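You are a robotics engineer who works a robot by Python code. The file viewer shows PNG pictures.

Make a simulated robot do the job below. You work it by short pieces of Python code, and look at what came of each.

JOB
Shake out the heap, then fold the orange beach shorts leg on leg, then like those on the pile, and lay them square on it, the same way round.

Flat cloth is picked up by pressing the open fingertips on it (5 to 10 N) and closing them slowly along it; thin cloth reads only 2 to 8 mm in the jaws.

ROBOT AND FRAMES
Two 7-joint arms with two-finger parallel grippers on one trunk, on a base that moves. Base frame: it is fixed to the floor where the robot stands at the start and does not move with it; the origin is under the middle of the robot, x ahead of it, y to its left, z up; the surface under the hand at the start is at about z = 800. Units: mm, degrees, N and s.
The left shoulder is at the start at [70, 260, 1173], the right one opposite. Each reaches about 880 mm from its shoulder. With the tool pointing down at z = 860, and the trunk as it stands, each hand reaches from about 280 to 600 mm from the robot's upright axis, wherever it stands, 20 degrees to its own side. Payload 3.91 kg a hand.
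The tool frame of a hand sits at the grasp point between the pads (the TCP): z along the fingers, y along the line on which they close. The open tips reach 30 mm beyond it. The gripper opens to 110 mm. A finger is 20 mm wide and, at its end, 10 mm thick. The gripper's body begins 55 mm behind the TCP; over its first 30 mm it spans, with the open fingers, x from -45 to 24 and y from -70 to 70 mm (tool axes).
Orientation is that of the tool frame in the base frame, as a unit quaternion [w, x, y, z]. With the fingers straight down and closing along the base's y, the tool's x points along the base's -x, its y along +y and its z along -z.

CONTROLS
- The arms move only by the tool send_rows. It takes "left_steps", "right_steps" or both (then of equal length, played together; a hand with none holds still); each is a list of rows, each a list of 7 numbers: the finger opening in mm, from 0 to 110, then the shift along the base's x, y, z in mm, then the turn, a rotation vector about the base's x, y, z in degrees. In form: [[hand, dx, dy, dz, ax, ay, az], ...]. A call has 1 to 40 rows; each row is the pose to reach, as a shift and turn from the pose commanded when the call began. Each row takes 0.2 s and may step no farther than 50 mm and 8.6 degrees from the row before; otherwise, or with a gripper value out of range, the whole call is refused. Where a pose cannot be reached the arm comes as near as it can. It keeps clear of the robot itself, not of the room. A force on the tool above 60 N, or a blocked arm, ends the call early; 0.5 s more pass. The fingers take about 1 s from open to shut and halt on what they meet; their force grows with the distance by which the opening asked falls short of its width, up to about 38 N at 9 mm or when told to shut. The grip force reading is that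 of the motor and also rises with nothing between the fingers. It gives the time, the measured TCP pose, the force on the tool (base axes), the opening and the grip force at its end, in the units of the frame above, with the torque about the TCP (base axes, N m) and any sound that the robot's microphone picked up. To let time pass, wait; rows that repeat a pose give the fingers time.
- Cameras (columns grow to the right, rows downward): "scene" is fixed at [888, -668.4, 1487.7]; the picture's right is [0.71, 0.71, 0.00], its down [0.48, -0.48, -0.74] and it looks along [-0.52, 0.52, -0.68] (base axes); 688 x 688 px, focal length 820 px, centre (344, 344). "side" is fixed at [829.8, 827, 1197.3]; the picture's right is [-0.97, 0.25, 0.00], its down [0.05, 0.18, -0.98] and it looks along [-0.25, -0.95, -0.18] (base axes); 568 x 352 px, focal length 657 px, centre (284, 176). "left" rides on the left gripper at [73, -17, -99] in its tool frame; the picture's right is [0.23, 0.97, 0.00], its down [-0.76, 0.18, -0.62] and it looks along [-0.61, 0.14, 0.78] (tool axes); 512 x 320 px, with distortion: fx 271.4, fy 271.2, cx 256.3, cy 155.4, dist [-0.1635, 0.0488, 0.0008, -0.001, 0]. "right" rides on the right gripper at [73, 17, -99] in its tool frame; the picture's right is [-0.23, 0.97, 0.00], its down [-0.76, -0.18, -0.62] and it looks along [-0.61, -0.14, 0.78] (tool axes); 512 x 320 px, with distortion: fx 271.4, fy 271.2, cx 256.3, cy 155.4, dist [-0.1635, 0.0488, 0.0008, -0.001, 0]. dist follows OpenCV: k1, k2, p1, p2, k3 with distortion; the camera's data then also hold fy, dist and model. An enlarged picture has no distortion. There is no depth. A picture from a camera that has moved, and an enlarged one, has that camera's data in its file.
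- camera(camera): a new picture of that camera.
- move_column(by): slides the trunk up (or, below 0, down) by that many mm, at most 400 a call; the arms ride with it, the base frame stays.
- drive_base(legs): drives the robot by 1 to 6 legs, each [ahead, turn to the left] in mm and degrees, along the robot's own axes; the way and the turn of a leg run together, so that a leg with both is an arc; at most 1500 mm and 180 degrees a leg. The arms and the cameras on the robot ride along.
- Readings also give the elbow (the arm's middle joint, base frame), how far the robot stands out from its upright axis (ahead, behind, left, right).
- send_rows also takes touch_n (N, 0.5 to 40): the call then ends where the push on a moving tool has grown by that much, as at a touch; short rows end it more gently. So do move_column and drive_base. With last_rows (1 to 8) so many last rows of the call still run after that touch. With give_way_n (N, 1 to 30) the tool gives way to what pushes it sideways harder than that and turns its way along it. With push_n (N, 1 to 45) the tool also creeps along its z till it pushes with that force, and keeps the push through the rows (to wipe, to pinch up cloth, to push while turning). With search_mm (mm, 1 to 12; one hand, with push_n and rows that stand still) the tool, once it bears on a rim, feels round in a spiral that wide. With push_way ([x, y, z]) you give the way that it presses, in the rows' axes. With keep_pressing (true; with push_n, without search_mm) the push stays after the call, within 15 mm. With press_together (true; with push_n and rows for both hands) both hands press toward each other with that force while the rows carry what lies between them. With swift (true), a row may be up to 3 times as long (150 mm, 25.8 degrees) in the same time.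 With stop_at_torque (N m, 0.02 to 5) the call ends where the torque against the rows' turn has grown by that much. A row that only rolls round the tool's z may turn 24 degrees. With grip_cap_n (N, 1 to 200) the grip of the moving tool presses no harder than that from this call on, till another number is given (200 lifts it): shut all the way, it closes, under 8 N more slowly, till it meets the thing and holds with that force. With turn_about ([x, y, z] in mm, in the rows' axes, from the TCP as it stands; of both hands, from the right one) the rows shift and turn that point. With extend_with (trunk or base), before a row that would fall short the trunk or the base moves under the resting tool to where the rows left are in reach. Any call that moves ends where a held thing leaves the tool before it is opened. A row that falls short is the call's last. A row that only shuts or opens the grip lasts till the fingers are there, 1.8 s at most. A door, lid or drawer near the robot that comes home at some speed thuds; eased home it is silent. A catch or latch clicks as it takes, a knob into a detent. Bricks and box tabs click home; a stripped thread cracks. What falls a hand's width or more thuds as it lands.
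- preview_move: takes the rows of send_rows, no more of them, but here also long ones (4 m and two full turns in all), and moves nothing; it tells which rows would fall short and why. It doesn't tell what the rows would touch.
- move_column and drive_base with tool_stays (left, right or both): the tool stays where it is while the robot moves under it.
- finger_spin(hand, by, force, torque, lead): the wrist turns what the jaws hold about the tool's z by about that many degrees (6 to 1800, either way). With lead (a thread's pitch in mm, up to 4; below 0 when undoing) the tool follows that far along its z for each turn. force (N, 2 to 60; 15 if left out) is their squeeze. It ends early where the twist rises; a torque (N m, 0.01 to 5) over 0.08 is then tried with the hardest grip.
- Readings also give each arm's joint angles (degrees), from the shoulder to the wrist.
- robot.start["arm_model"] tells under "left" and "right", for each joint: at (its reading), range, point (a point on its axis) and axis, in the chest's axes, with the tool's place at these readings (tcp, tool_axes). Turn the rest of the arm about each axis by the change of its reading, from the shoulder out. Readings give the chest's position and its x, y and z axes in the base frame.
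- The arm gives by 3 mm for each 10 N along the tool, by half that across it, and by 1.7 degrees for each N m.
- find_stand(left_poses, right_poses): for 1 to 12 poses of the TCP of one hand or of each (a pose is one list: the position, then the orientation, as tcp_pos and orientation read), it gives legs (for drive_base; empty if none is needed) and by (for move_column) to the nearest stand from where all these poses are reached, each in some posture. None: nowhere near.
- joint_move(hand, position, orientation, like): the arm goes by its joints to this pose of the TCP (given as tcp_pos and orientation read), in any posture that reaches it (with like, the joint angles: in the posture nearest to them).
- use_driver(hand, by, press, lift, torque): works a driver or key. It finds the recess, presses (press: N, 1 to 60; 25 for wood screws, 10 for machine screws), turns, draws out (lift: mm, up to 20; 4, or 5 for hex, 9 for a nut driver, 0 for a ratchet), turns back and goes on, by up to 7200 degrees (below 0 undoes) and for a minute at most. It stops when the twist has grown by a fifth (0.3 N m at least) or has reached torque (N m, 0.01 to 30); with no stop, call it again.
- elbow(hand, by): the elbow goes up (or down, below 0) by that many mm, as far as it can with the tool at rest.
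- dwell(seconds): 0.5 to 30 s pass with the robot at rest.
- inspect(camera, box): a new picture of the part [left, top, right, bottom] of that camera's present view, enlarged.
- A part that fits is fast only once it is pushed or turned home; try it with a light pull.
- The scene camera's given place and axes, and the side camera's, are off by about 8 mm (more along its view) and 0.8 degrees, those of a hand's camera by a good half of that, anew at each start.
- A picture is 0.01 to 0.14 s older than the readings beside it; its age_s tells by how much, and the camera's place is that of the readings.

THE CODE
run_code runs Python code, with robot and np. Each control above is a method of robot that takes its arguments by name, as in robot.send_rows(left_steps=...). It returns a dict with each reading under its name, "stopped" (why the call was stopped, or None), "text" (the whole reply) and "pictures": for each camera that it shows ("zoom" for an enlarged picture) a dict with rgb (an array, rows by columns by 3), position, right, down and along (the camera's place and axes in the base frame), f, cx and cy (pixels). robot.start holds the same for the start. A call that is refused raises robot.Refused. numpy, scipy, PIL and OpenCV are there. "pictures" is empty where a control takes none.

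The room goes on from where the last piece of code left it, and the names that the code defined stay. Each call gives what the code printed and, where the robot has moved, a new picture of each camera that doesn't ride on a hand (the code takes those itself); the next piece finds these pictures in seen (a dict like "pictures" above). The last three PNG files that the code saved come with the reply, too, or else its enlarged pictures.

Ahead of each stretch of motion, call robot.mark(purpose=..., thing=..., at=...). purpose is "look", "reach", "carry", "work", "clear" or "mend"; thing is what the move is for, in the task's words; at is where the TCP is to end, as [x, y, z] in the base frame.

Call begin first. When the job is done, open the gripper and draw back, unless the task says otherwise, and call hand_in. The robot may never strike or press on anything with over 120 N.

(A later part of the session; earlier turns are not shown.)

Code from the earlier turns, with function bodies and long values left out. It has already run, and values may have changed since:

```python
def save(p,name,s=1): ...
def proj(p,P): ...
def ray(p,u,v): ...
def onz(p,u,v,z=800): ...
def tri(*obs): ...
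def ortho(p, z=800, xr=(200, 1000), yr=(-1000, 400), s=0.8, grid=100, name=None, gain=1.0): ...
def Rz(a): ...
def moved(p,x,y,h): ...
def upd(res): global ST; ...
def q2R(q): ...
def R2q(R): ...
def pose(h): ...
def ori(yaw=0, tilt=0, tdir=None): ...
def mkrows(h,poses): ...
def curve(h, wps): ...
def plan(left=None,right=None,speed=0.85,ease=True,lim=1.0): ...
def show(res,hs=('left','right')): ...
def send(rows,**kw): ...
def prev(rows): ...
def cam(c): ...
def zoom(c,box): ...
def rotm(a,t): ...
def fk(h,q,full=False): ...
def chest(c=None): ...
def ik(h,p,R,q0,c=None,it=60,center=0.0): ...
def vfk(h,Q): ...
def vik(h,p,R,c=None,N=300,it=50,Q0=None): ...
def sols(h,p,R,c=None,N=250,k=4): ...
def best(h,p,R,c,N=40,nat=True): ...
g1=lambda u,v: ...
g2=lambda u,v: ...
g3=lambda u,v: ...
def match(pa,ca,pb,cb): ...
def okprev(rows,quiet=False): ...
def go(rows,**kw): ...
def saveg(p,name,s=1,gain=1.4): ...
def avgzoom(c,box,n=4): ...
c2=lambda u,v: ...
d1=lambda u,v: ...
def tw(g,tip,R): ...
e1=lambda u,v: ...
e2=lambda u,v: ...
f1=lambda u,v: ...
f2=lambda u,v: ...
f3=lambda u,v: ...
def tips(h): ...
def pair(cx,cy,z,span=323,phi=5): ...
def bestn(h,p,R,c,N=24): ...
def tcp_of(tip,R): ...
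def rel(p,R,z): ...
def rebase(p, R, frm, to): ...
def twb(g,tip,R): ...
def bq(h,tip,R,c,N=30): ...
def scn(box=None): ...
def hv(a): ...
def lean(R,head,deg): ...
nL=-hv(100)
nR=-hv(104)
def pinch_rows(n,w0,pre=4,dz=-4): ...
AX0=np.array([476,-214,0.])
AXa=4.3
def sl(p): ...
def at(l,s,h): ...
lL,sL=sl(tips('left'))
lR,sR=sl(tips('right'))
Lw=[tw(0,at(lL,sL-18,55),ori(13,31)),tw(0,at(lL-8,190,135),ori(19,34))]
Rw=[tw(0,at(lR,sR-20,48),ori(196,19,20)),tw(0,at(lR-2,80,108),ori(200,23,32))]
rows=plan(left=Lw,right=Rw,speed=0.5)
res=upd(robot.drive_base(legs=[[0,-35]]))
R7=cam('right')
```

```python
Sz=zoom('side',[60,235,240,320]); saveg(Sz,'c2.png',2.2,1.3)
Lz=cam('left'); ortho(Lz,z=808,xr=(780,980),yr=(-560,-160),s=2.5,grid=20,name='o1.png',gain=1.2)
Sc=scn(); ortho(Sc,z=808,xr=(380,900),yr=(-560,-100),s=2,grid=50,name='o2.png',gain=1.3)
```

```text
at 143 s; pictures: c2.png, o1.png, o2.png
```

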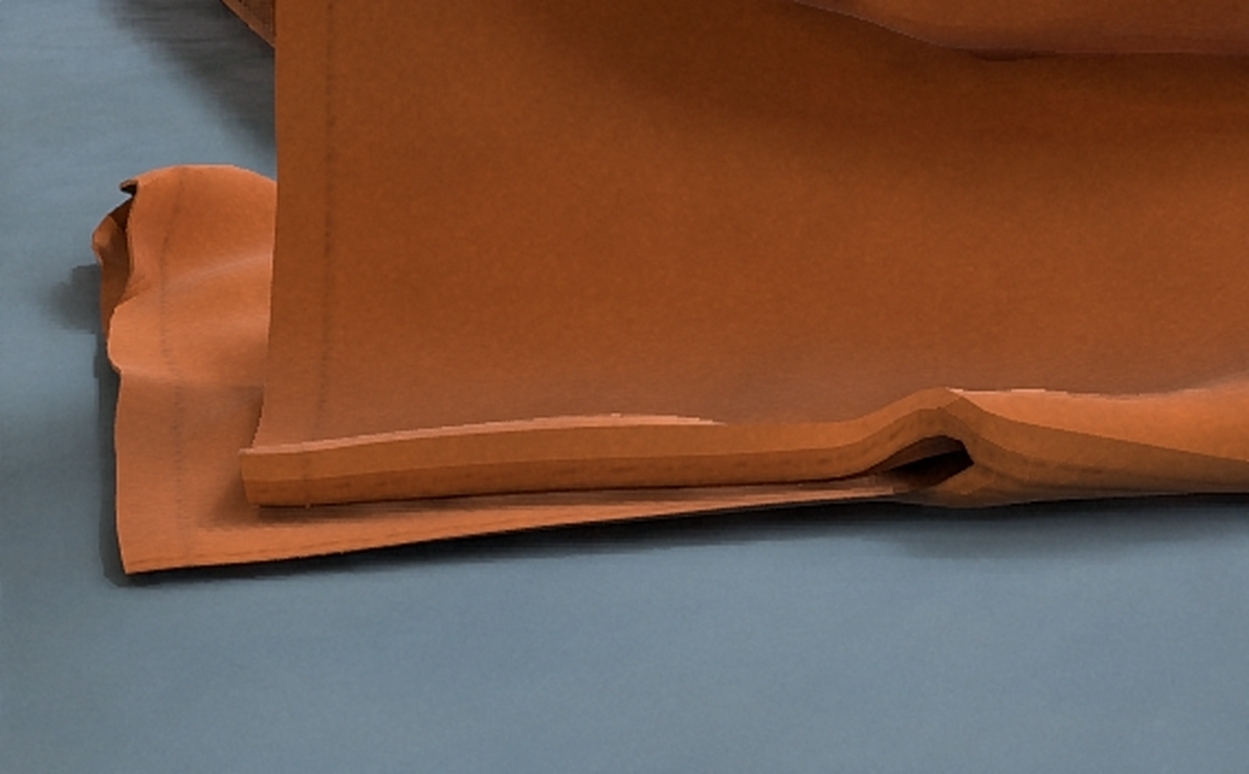

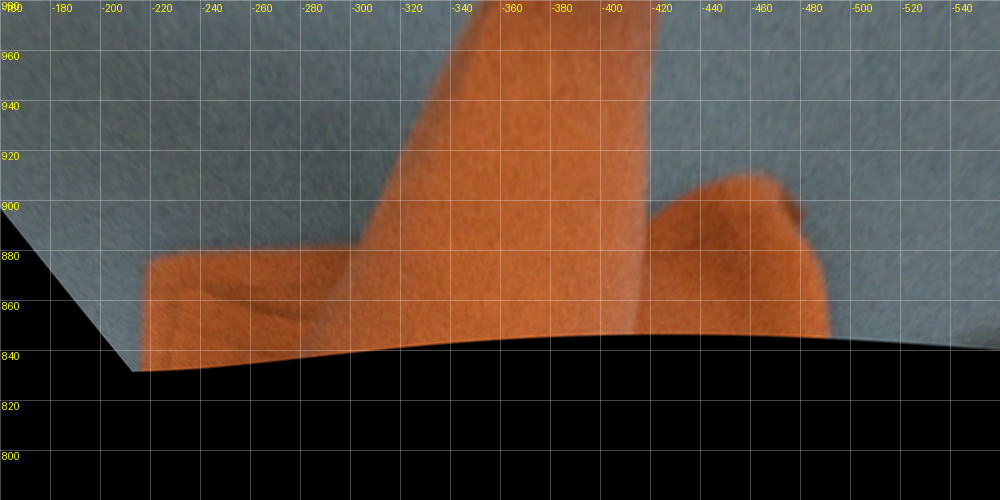

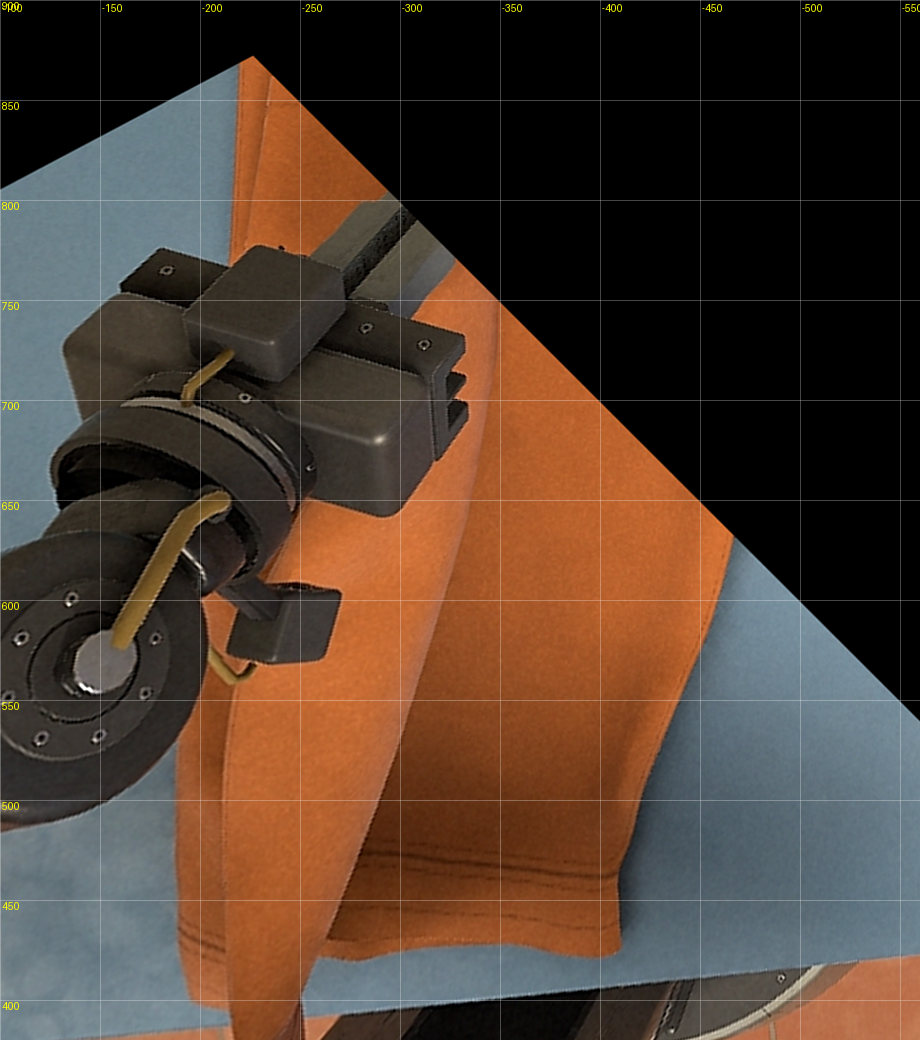

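```python
robot.mark(purpose='work',thing='shorts: fold leg on leg',at=[833,-447,845])
res=upd(robot.move_column(by=-75,tool_stays='both')); show(res)
RLe=lean(ori(-4,38),-4,12); RRe=lean(ori(174,18,-6),-6,12)
print(RLe.apply([0,0,1]),RRe.apply([0,0,1]))
Lw=[tw(0,[848,-385,938],ori(-10,38)),tw(0,[853,-425,885],lean(ori(-6,38),-6,6)),tw(0,[853,-449,826],RLe)]
Rw=[tw(0,[452,-315,905],ori(168,21,-3)),tw(0,[458,-355,868],lean(ori(172,19,-5),-5,6)),tw(0,[460,-376,820],RRe)]
rows=plan(left=Lw,right=Rw,speed=0.45)
okprev(rows)
```

```text
t 145.2 stopped None
left [802.5, -386.2, 958.1] [0.287, 0.136, 0.947, -0.041] F [0.0, 0.3, -0.5] w 7.6 gf 25.0 q [67.5, 7.8, -82.6, 76.2, -70.4, -53.4, 149.1] el [689.0, -101.0, 1202.0]
right [427.6, -290.6, 933.1] [-0.014, 0.972, -0.132, 0.194] F [0.3, -0.2, -0.7] w 4.0 gf 38.4 q [29.2, 9.4, -98.5, 128.7, 13.7, -112.7, -97.3] el [330.0, -578.0, 1011.0]
base [196.7, -218.1, -20.8] chest [196.4, -217.7, 1343.2]
[ 0.62559042  0.12049118 -0.77079083] [ 0.32799318  0.16435148 -0.93027365]
8 rows: left hand would fall short: row 7, 8 (row 7: the arm would meet the robot's body; short by 8.0 mm and 1.0 degrees; the last pose is in reach with the trunk moved by -150.0 mm; with extend_with the robot looks for a place from which the rows are in reach)
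at 145 s; pictures: scene, side
```

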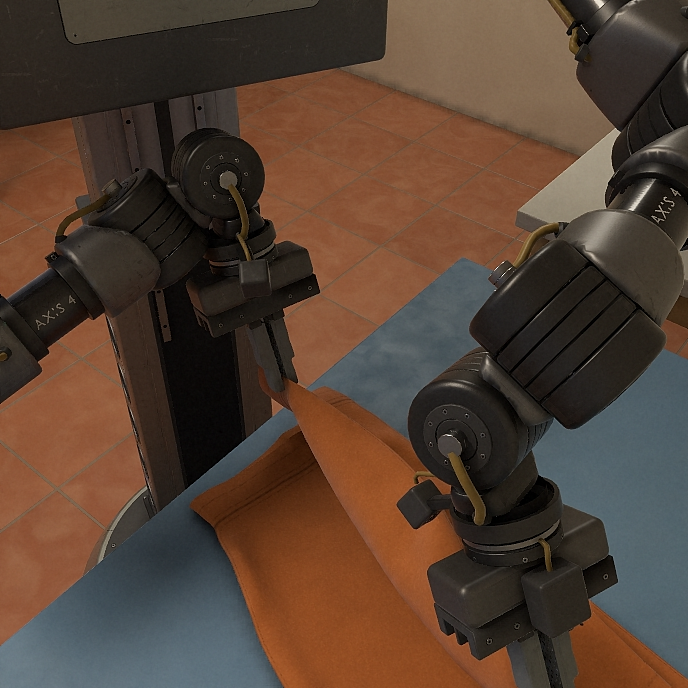

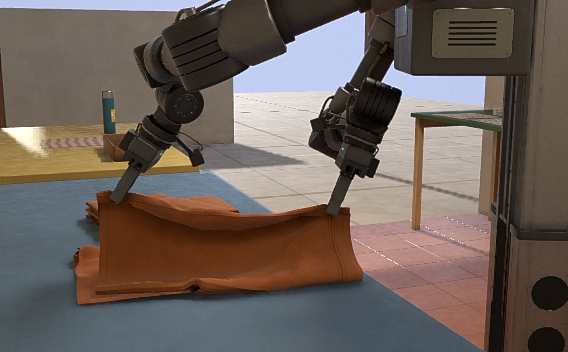

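```python
for le,tl in [(0,38),(-6,38),(-12,38),(0,32)]:
    RLe=lean(ori(-4,tl),-4,le)
    Lw=[tw(0,[848,-385,938],ori(-10,36)),tw(0,[853,-425,885],lean(ori(-6,tl),-6,le/2)),tw(0,[853,-449,826],RLe)]
    print(le,tl); okprev(plan(left=Lw+[tw(0,[853,-490,835],RLe)],right=Rw+[tw(0,[460,-415,830],RRe)],speed=0.45))
```

```text
0 38
10 rows: left hand would fall short: row 9, 10 (row 9: the arm would meet the robot's body; short by 8.0 mm and 0.0 degrees; the last pose is in reach with the trunk moved by -150.0 mm; with extend_with the robot looks for a place from which the rows are in reach)
right hand would fall short: row 10 (row 10: the arm would meet the robot's body; short by 13.0 mm and 0.0 degrees; another posture of the arm reaches the last pose; with extend_with the robot looks for a place from which the rows are in reach)
-6 38
10 rows: right hand would fall short: row 10 (row 10: the arm would meet the robot's body; short by 13.0 mm and 0.0 degrees; another posture of the arm reaches the last pose; with extend_with the robot looks for a place from which the rows are in reach)
-12 38
10 rows: right hand would fall short: row 10 (row 10: the arm would meet the robot's body; short by 13.0 mm and 0.0 degrees; another posture of the arm reaches the last pose; with extend_with the robot looks for a place from which the rows are in reach)
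0 32
10 rows: left hand would fall short: row 9, 10 (row 9: the arm would meet the robot's body; short by 10.0 mm and 0.0 degrees; the last pose is in reach with the trunk moved by -150.0 mm; with extend_with the robot looks for a place from which the rows are in reach)
right hand would fall short: row 10 (row 10: the arm would meet the robot's body; short by 13.0 mm and 0.0 degrees; another posture of the arm reaches the last pose; with extend_with the robot looks for a place from which the rows are in reach)
at 145 s; pictures: scene, side
```

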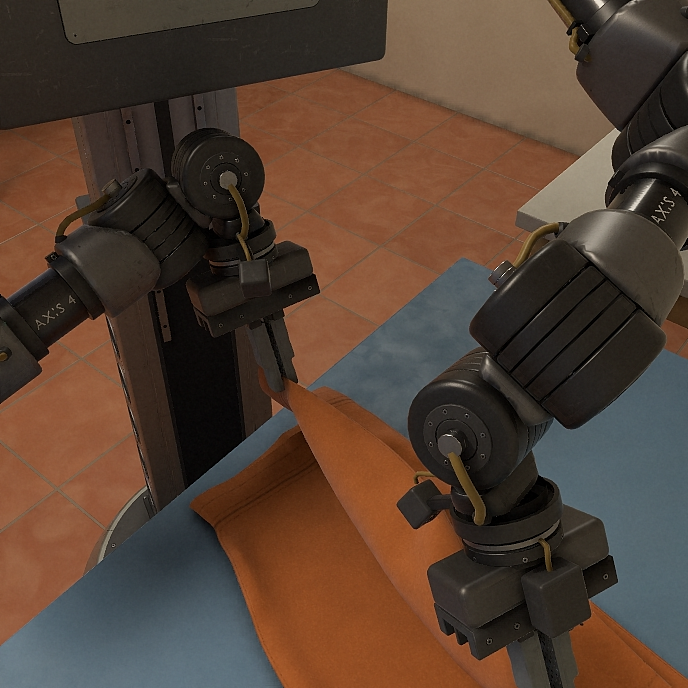

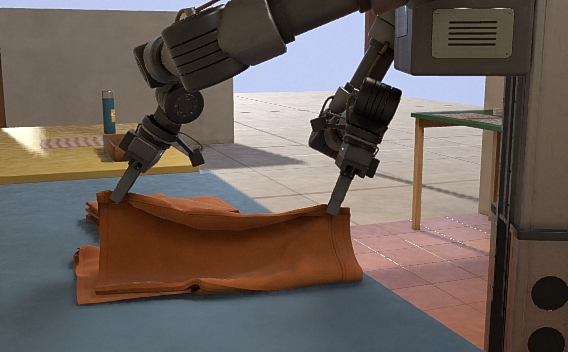

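```python
RLe=lean(ori(-4,38),-4,-3); RRe=lean(ori(174,19,-6),-6,3)
Lw=[tw(0,[848,-385,938],ori(-10,36)),tw(0,[853,-425,885],ori(-6,38)),tw(0,[853,-449,828],RLe)]
Rw=[tw(0,[452,-315,905],ori(168,21,-3)),tw(0,[458,-355,868],ori(172,19,-3)),tw(0,[460,-376,822],RRe)]
rows=plan(left=Lw,right=Rw,speed=0.45)
if go(rows):
    saveg(cam('left'),'l4.png',2,1.3); R7=cam('right'); saveg(R7,'r4.png',2,1.3)
    saveg(zoom('side',[50,200,380,320]),'c2.png',2.4,1.3)
```

```text
8 rows: every row is in reach
t 147.3 stopped None
left [834.0, -446.4, 851.0] [0.325, 0.026, 0.945, -0.036] F [0.0, 0.2, 0.3] w 7.6 gf 24.2 q [60.8, -9.7, -94.4, 35.6, -36.3, -45.6, 133.7] el [620.0, -198.0, 1162.0]
right [449.4, -377.2, 849.9] [-0.017, 0.984, -0.056, 0.166] F [-0.5, 0.0, 0.4] w 4.0 gf 38.4 q [13.8, 22.6, -81.2, 121.0, 30.9, -90.8, -141.7] el [215.0, -627.0, 994.0]
base [196.7, -218.1, -20.8] chest [195.9, -217.7, 1343.4]
left joints allow a turn about the tool's z of: [350.0, -130.0]
right joints allow a turn about the tool's z of: [330.0, -40.0]
at 148 s; pictures: scene, side, l4.png, r4.png, c2.png
```

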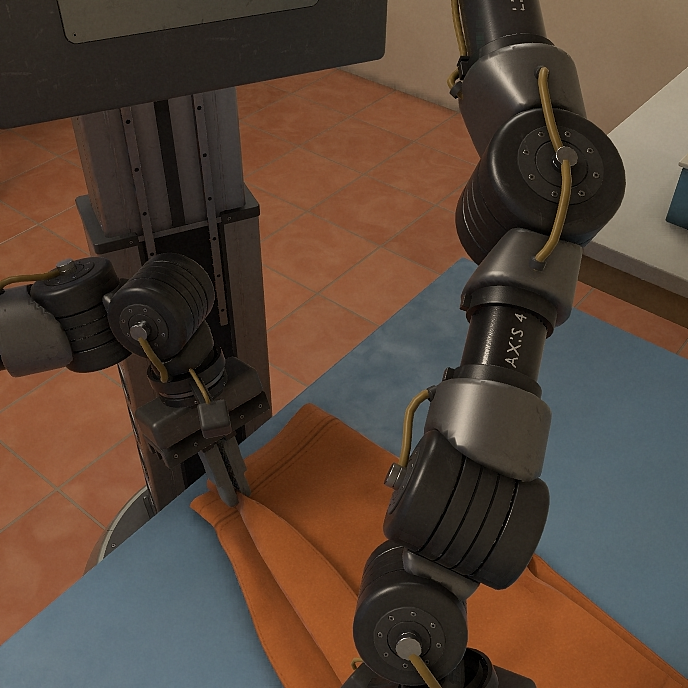

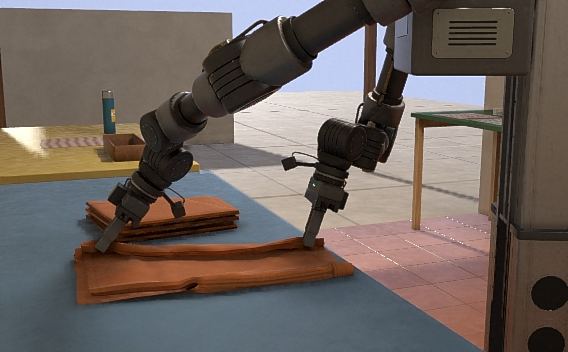

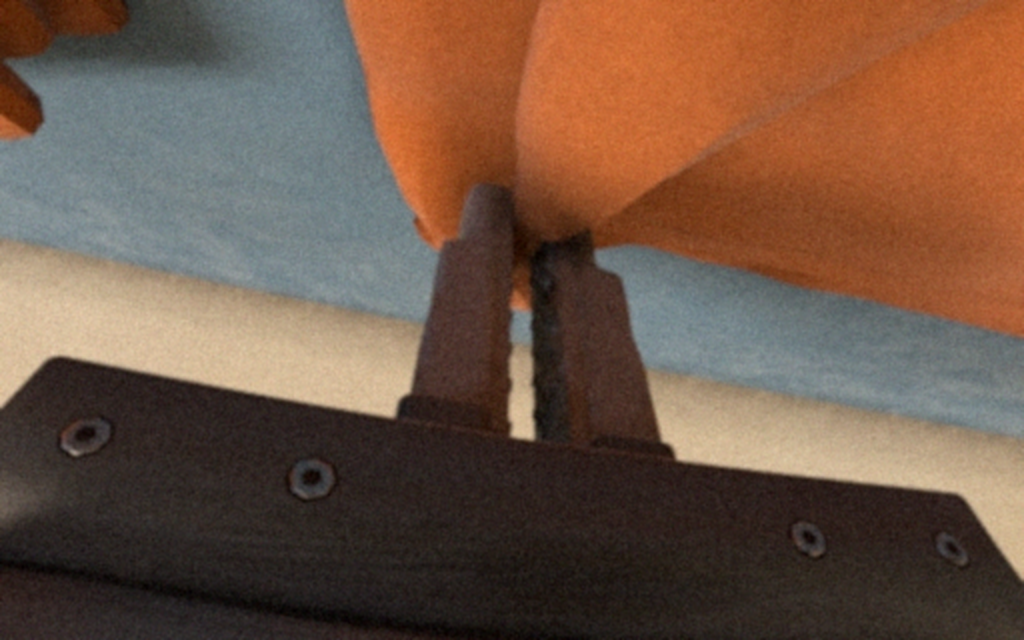

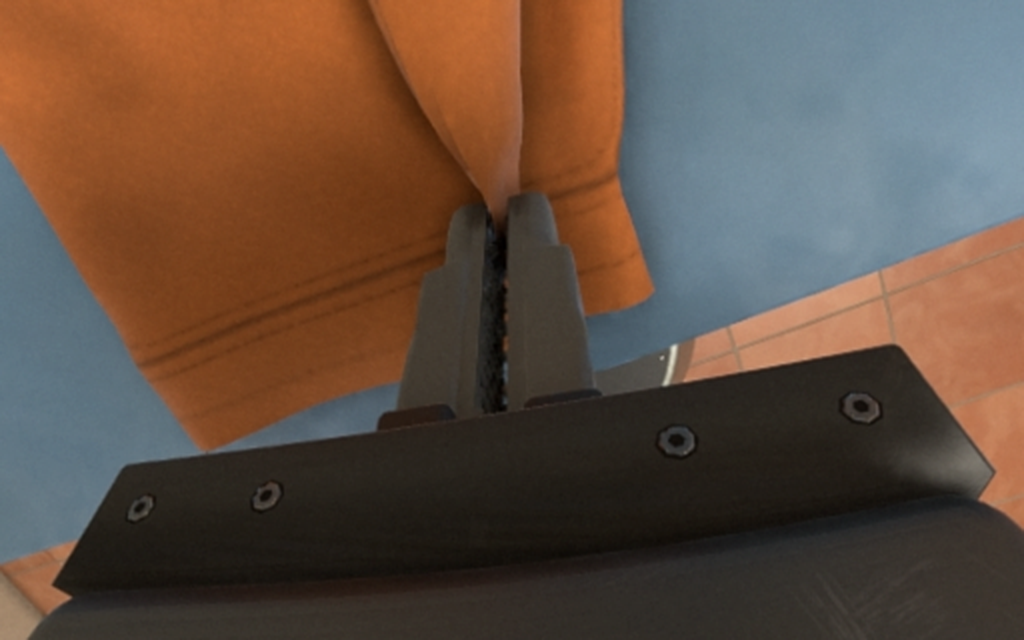

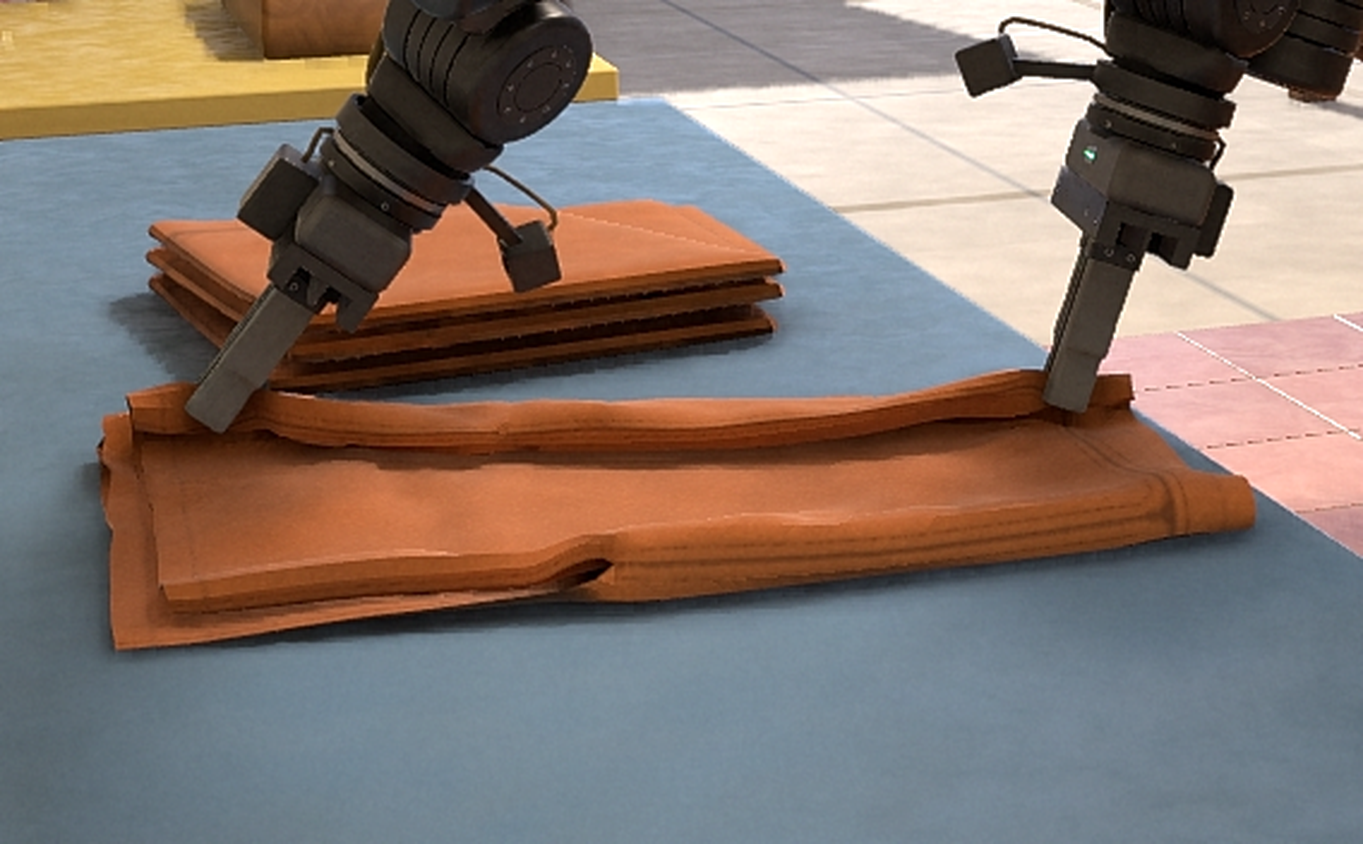

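```python
seq=[(14,-4,0),(30,-12,1),(48,-21,5),(60,-26,18),(64,-24,45)]
rows={'left_steps':[[g,-dz*0.3,dy,dz,0,0,0] for g,dy,dz in seq],'right_steps':[[g,0,dy,dz,0,0,0] for g,dy,dz in seq]}
robot.mark(purpose='clear',thing='shorts: folded leg on leg',at=(pose('left')[0]+[-13,-24,45]).tolist())
if go(rows):
    L8=cam('left'); saveg(L8,'l4.png',2,1.3); R8=cam('right'); saveg(R8,'r4.png',2,1.3)
    saveg(zoom('side',[50,200,380,320]),'c2.png',2.4,1.3)
```

```text
5 rows: every row is in reach
t 149.8 stopped None
left [820.9, -470.4, 896.0] [0.324, 0.026, 0.945, -0.036] F [0.3, 0.3, -0.1] w 64.4 gf 0.1 q [64.5, -10.9, -90.8, 40.3, -45.1, -50.0, 139.2] el [626.0, -208.0, 1185.0]
right [450.2, -400.8, 894.7] [-0.016, 0.984, -0.056, 0.168] F [-0.2, -0.1, -0.2] w 64.1 gf 0.1 q [15.2, 25.2, -77.6, 129.5, 28.6, -98.0, -141.9] el [218.0, -646.0, 1002.0]
base [196.7, -218.1, -20.8] chest [196.3, -217.4, 1343.2]
left joints allow a turn about the tool's z of: [150.0, -130.0]
right joints allow a turn about the tool's z of: [310.0, -30.0]
at 150 s; pictures: scene, side, l4.png, r4.png, c2.png
```

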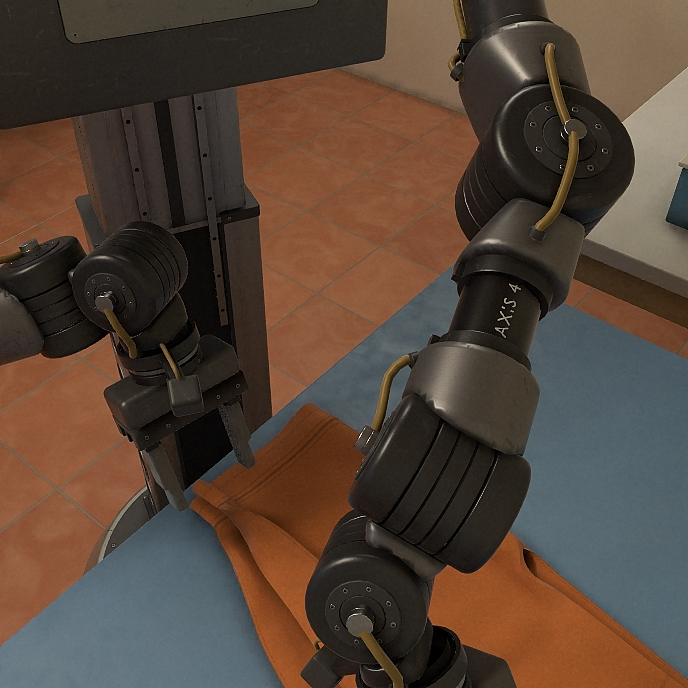

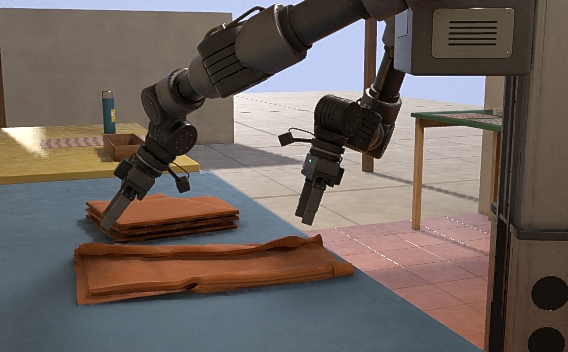

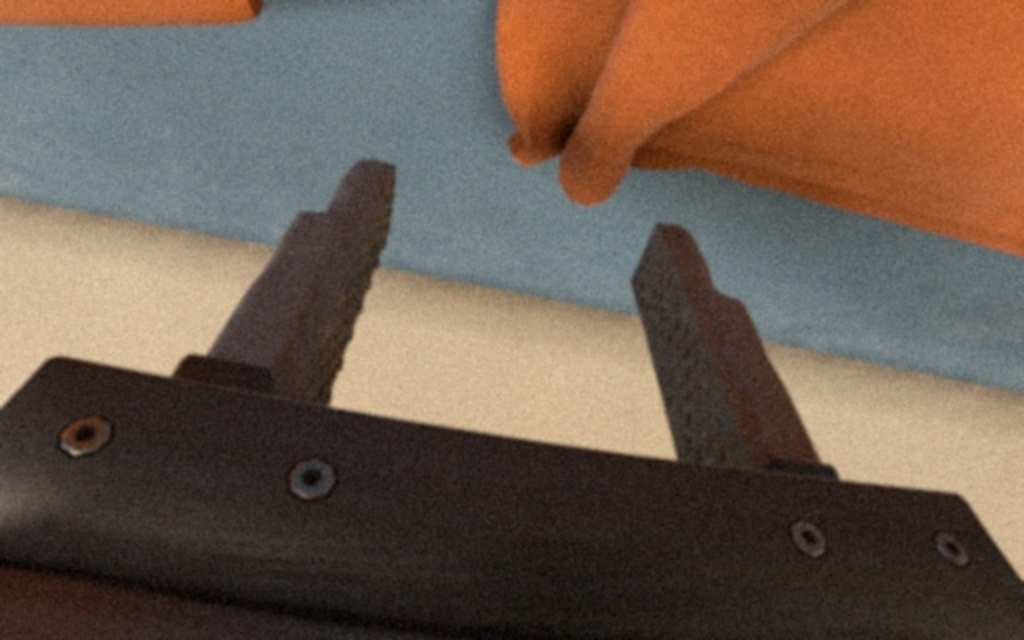

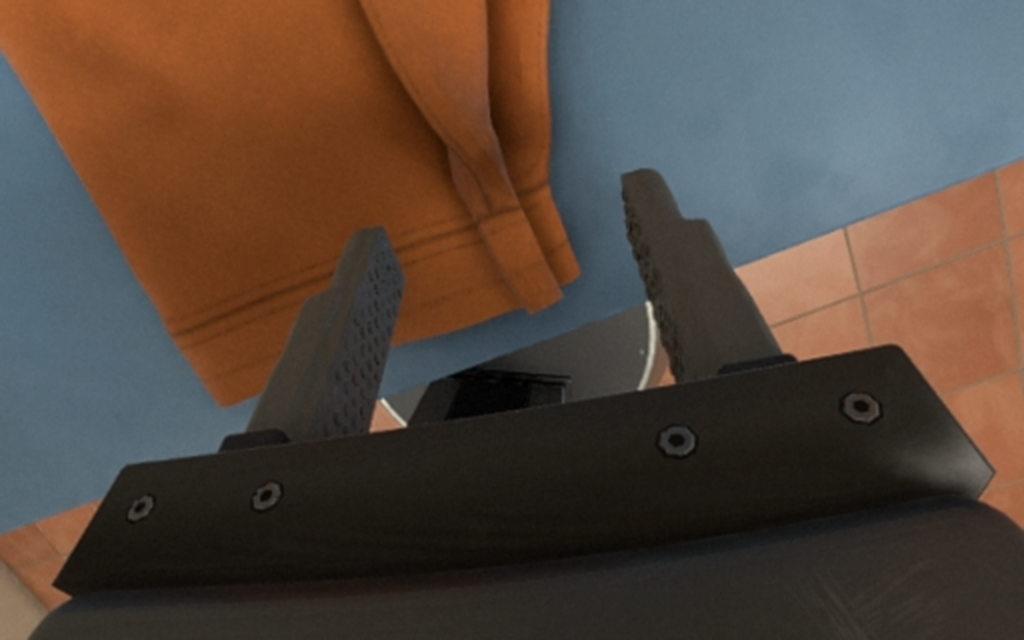

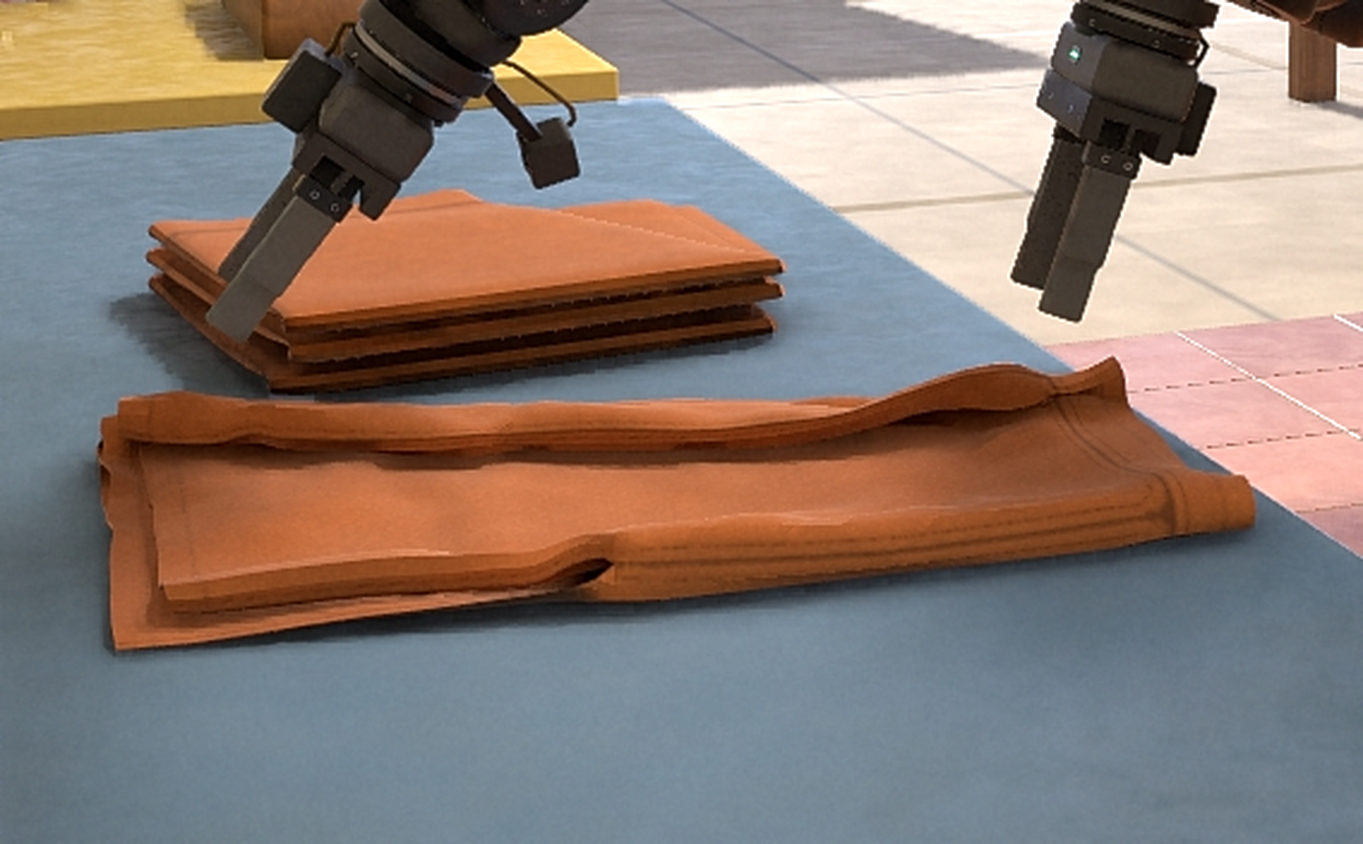

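```python
ortho(L8,z=818,xr=(760,940),yr=(-540,-260),s=3,grid=20,name='o1.png',gain=1.2)
ortho(R8,z=818,xr=(380,560),yr=(-480,-180),s=3,grid=20,name='o2.png',gain=1.2)
Sc=scn(); ortho(Sc,z=818,xr=(380,800),yr=(-560,-140),s=2,grid=50,name='o3.png',gain=1.3)
```

```text
at 150 s; pictures: o1.png, o2.png, o3.png
```

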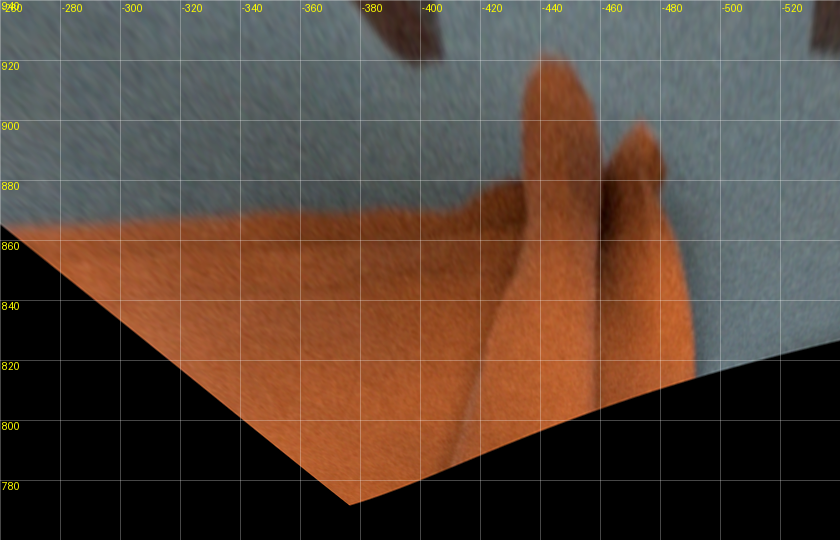

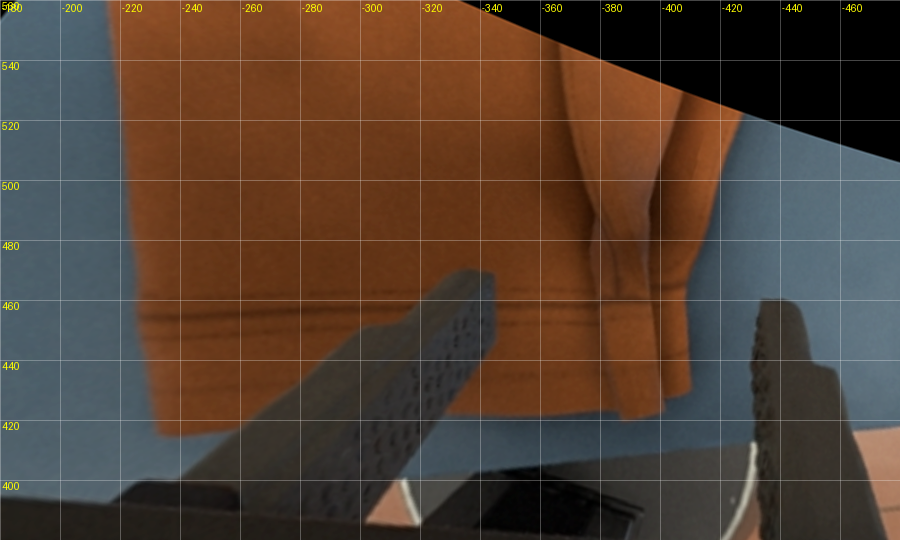

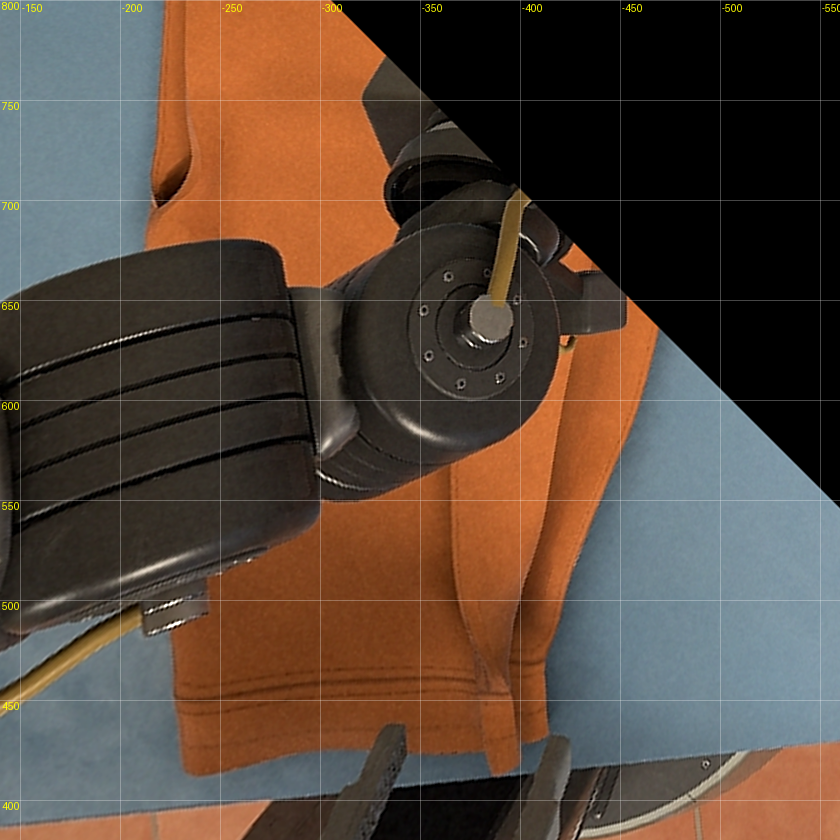

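```python
Rs=ori(-102,6)
Lw=[tw(90,[765,-395,885],ori(-58,20,-25)),tw(110,[708,-356,850],ori(-96,7,-85)),tw(110,[706,-357,826],Rs)]
okprev(plan(left=Lw+[tw(110,[683,-470,826],Rs),tw(110,[680,-480,860],Rs)]))
robot.mark(purpose='mend',thing='shorts: turned-back side seam',at=Lw[-1][1].tolist())
if go(plan(left=Lw)):
    L9=cam('left'); saveg(L9,'l4.png',2,1.3)
    Z9=zoom('side',[130,215,270,300]); saveg(Z9,'c2.png',2.4,1.3)
    Sc=scn([330,480,600,688]); saveg(Sc,'c1.png',1.5,1.4)
```

```text
23 rows: every row is in reach
15 rows: every row is in reach
t 153.2 stopped None
left [706.7, -354.3, 855.8] [0.033, 0.776, 0.629, -0.041] F [0.3, 0.6, -0.1] w 108.4 gf 0.1 q [70.5, 6.2, -103.4, 69.0, -62.8, -10.6, 70.0] el [689.0, -112.0, 1210.0]
right [450.3, -401.2, 894.6] [-0.016, 0.984, -0.056, 0.168] F [-0.4, -0.1, -0.2] w 64.1 gf 0.1 q [15.2, 25.2, -77.6, 129.5, 28.5, -98.0, -141.9] el [218.0, -646.0, 1002.0]
base [196.7, -218.1, -20.8] chest [196.2, -218.1, 1342.9]
left joints allow a turn about the tool's z of: [270.0, -120.0]
at 153 s; pictures: scene, side, l4.png, c2.png, c1.png
```

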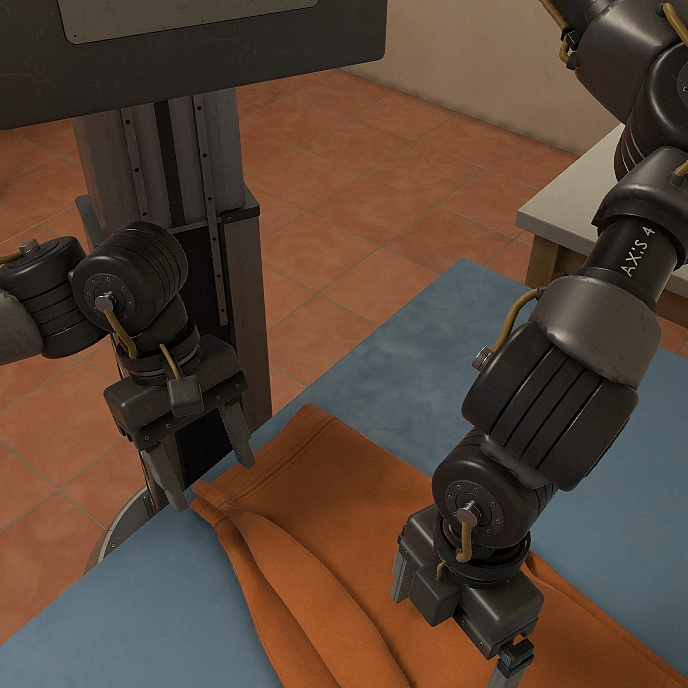

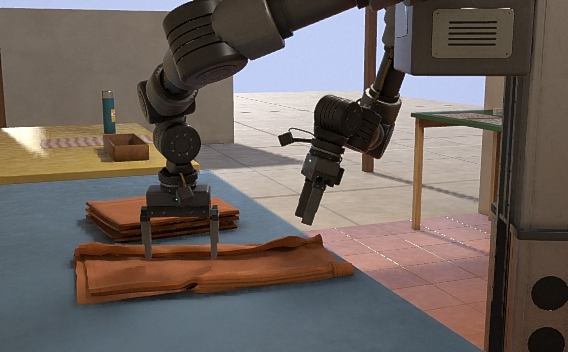

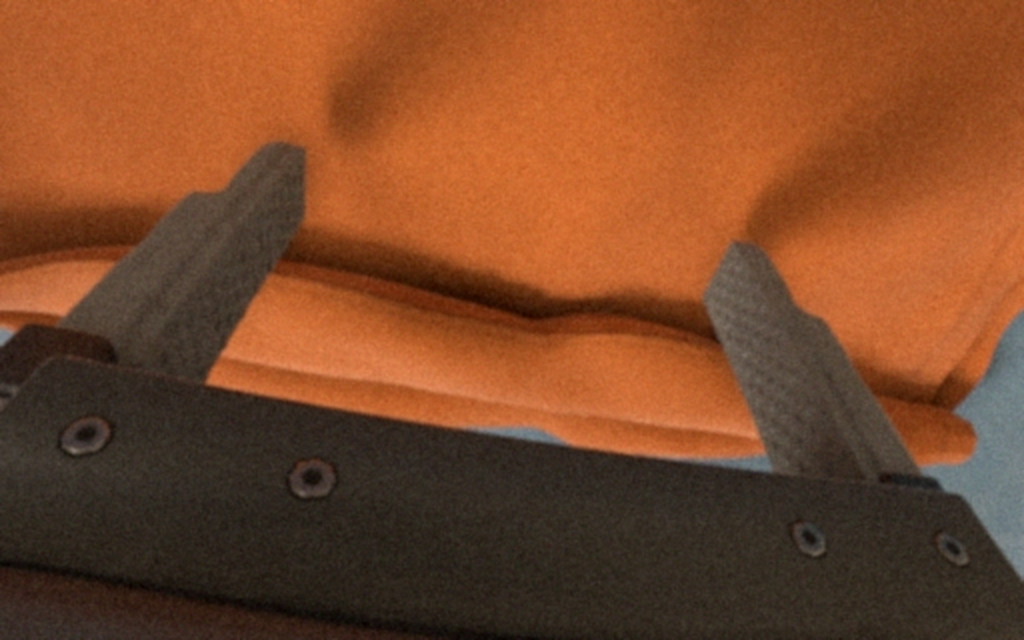

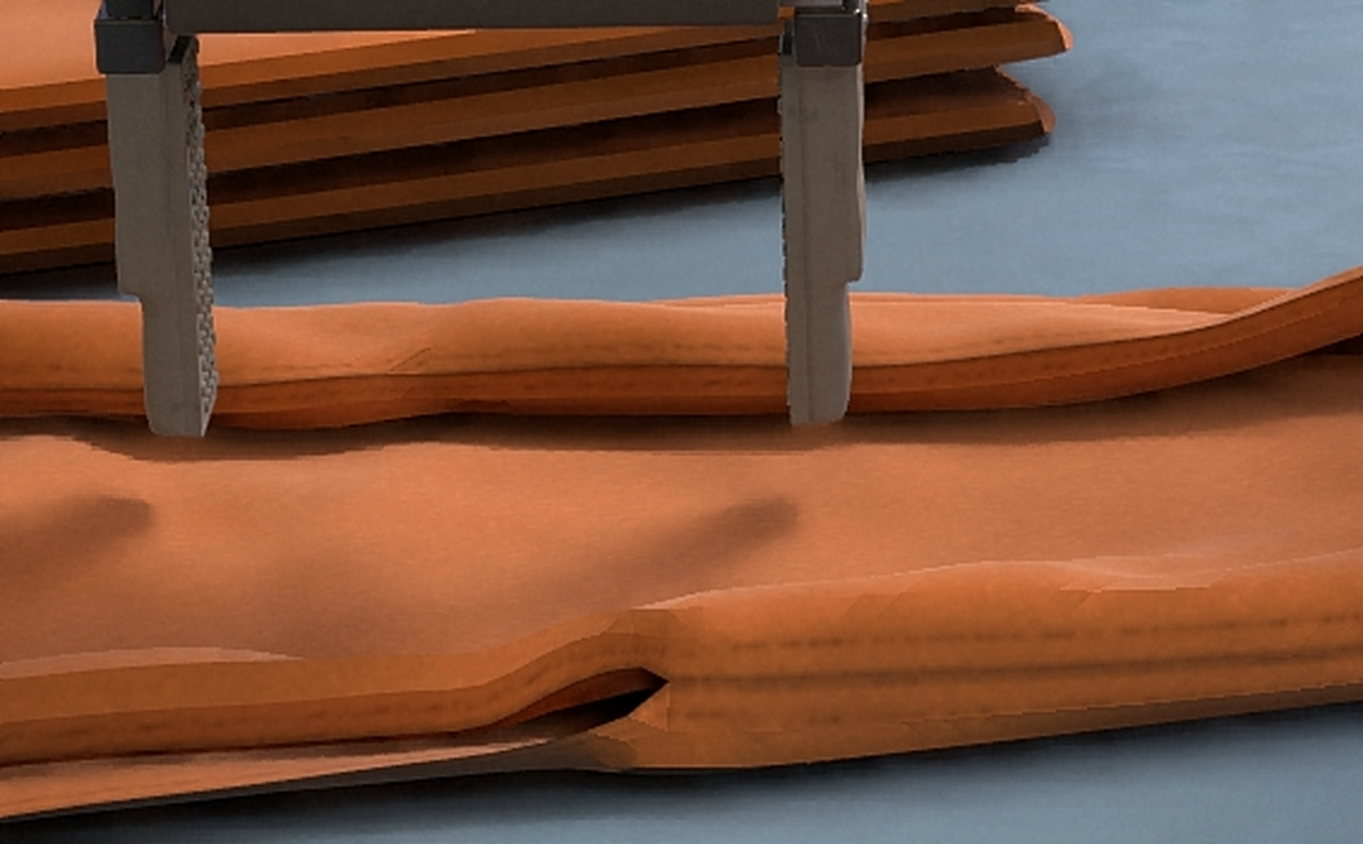

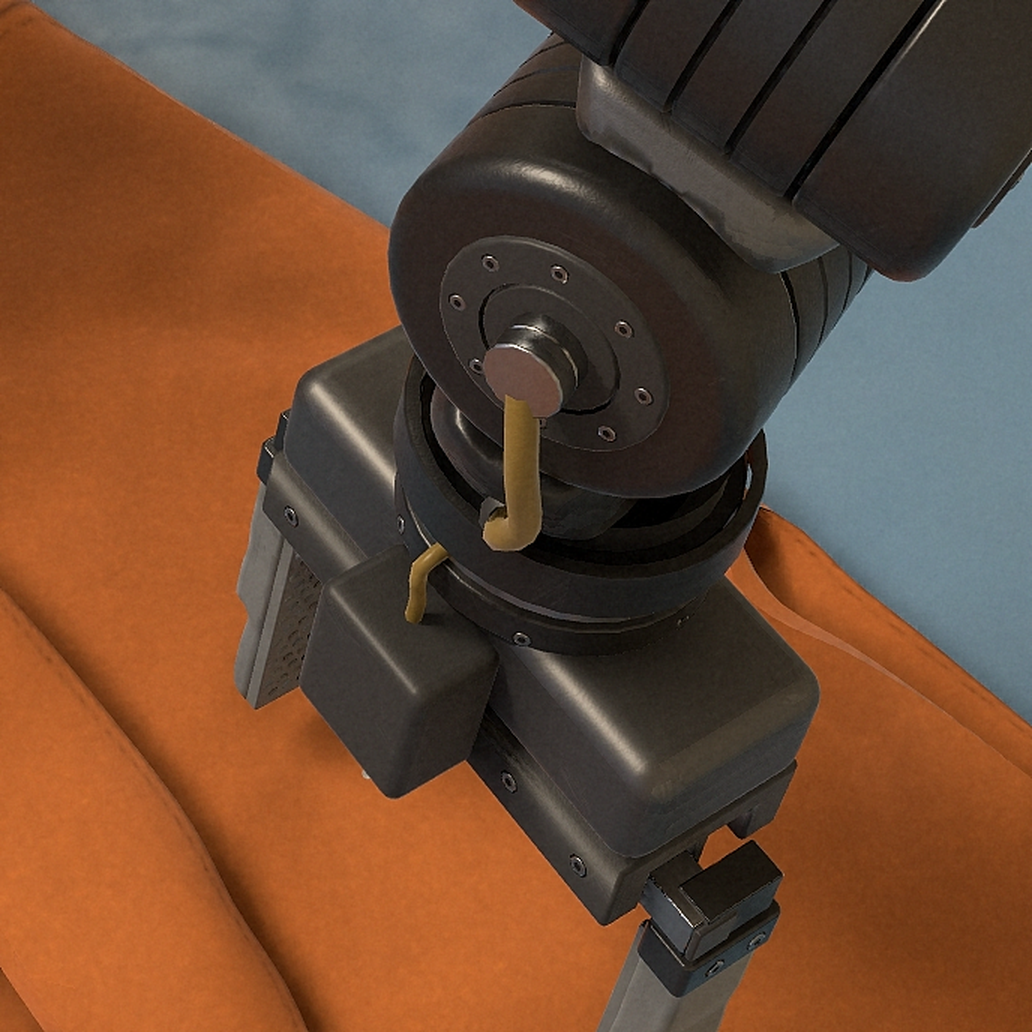

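```python
t0_=tips('left'); dS=hv(-102)
def sp(d,z): p=t0_+d*dS; p[2]=z; return p
Lw=[tw(110,sp(12,814),ori(-102,3)),tw(110,sp(62,814),ori(-102,3)),tw(110,sp(95,820),ori(-102,5)),tw(110,sp(122,826),ori(-102,8)),tw(110,sp(128,862),ori(-102,8))]
rows=plan(left=Lw,speed=0.28)
robot.mark(purpose='mend',thing='shorts: stroke the side seam out flat',at=Lw[-1][1].tolist())
if go(rows):
    L9=cam('left'); saveg(L9,'l4.png',2,1.3)
    saveg(zoom('side',[50,200,380,320]),'c2.png',2.4,1.3)
    R8=cam('right'); saveg(R8,'r4.png',2,1.3)
```

```text
12 rows: every row is in reach
t 156.0 stopped None
left [680.3, -478.7, 892.2] [0.043, 0.775, 0.629, -0.052] F [0.1, 0.2, -0.1] w 108.4 gf 0.0 q [73.2, -13.6, -103.7, 46.1, -64.6, -2.6, 68.8] el [633.0, -228.0, 1232.0]
right [450.2, -401.0, 894.7] [-0.016, 0.984, -0.056, 0.168] F [-0.1, -0.2, -0.3] w 64.1 gf 0.0 q [15.2, 25.2, -77.6, 129.5, 28.6, -98.0, -141.9] el [218.0, -646.0, 1002.0]
base [196.7, -218.1, -20.8] chest [196.2, -217.7, 1343.2]
left joints allow a turn about the tool's z of: [270.0, -150.0]
at 156 s; pictures: scene, side, l4.png, c2.png, r4.png
```

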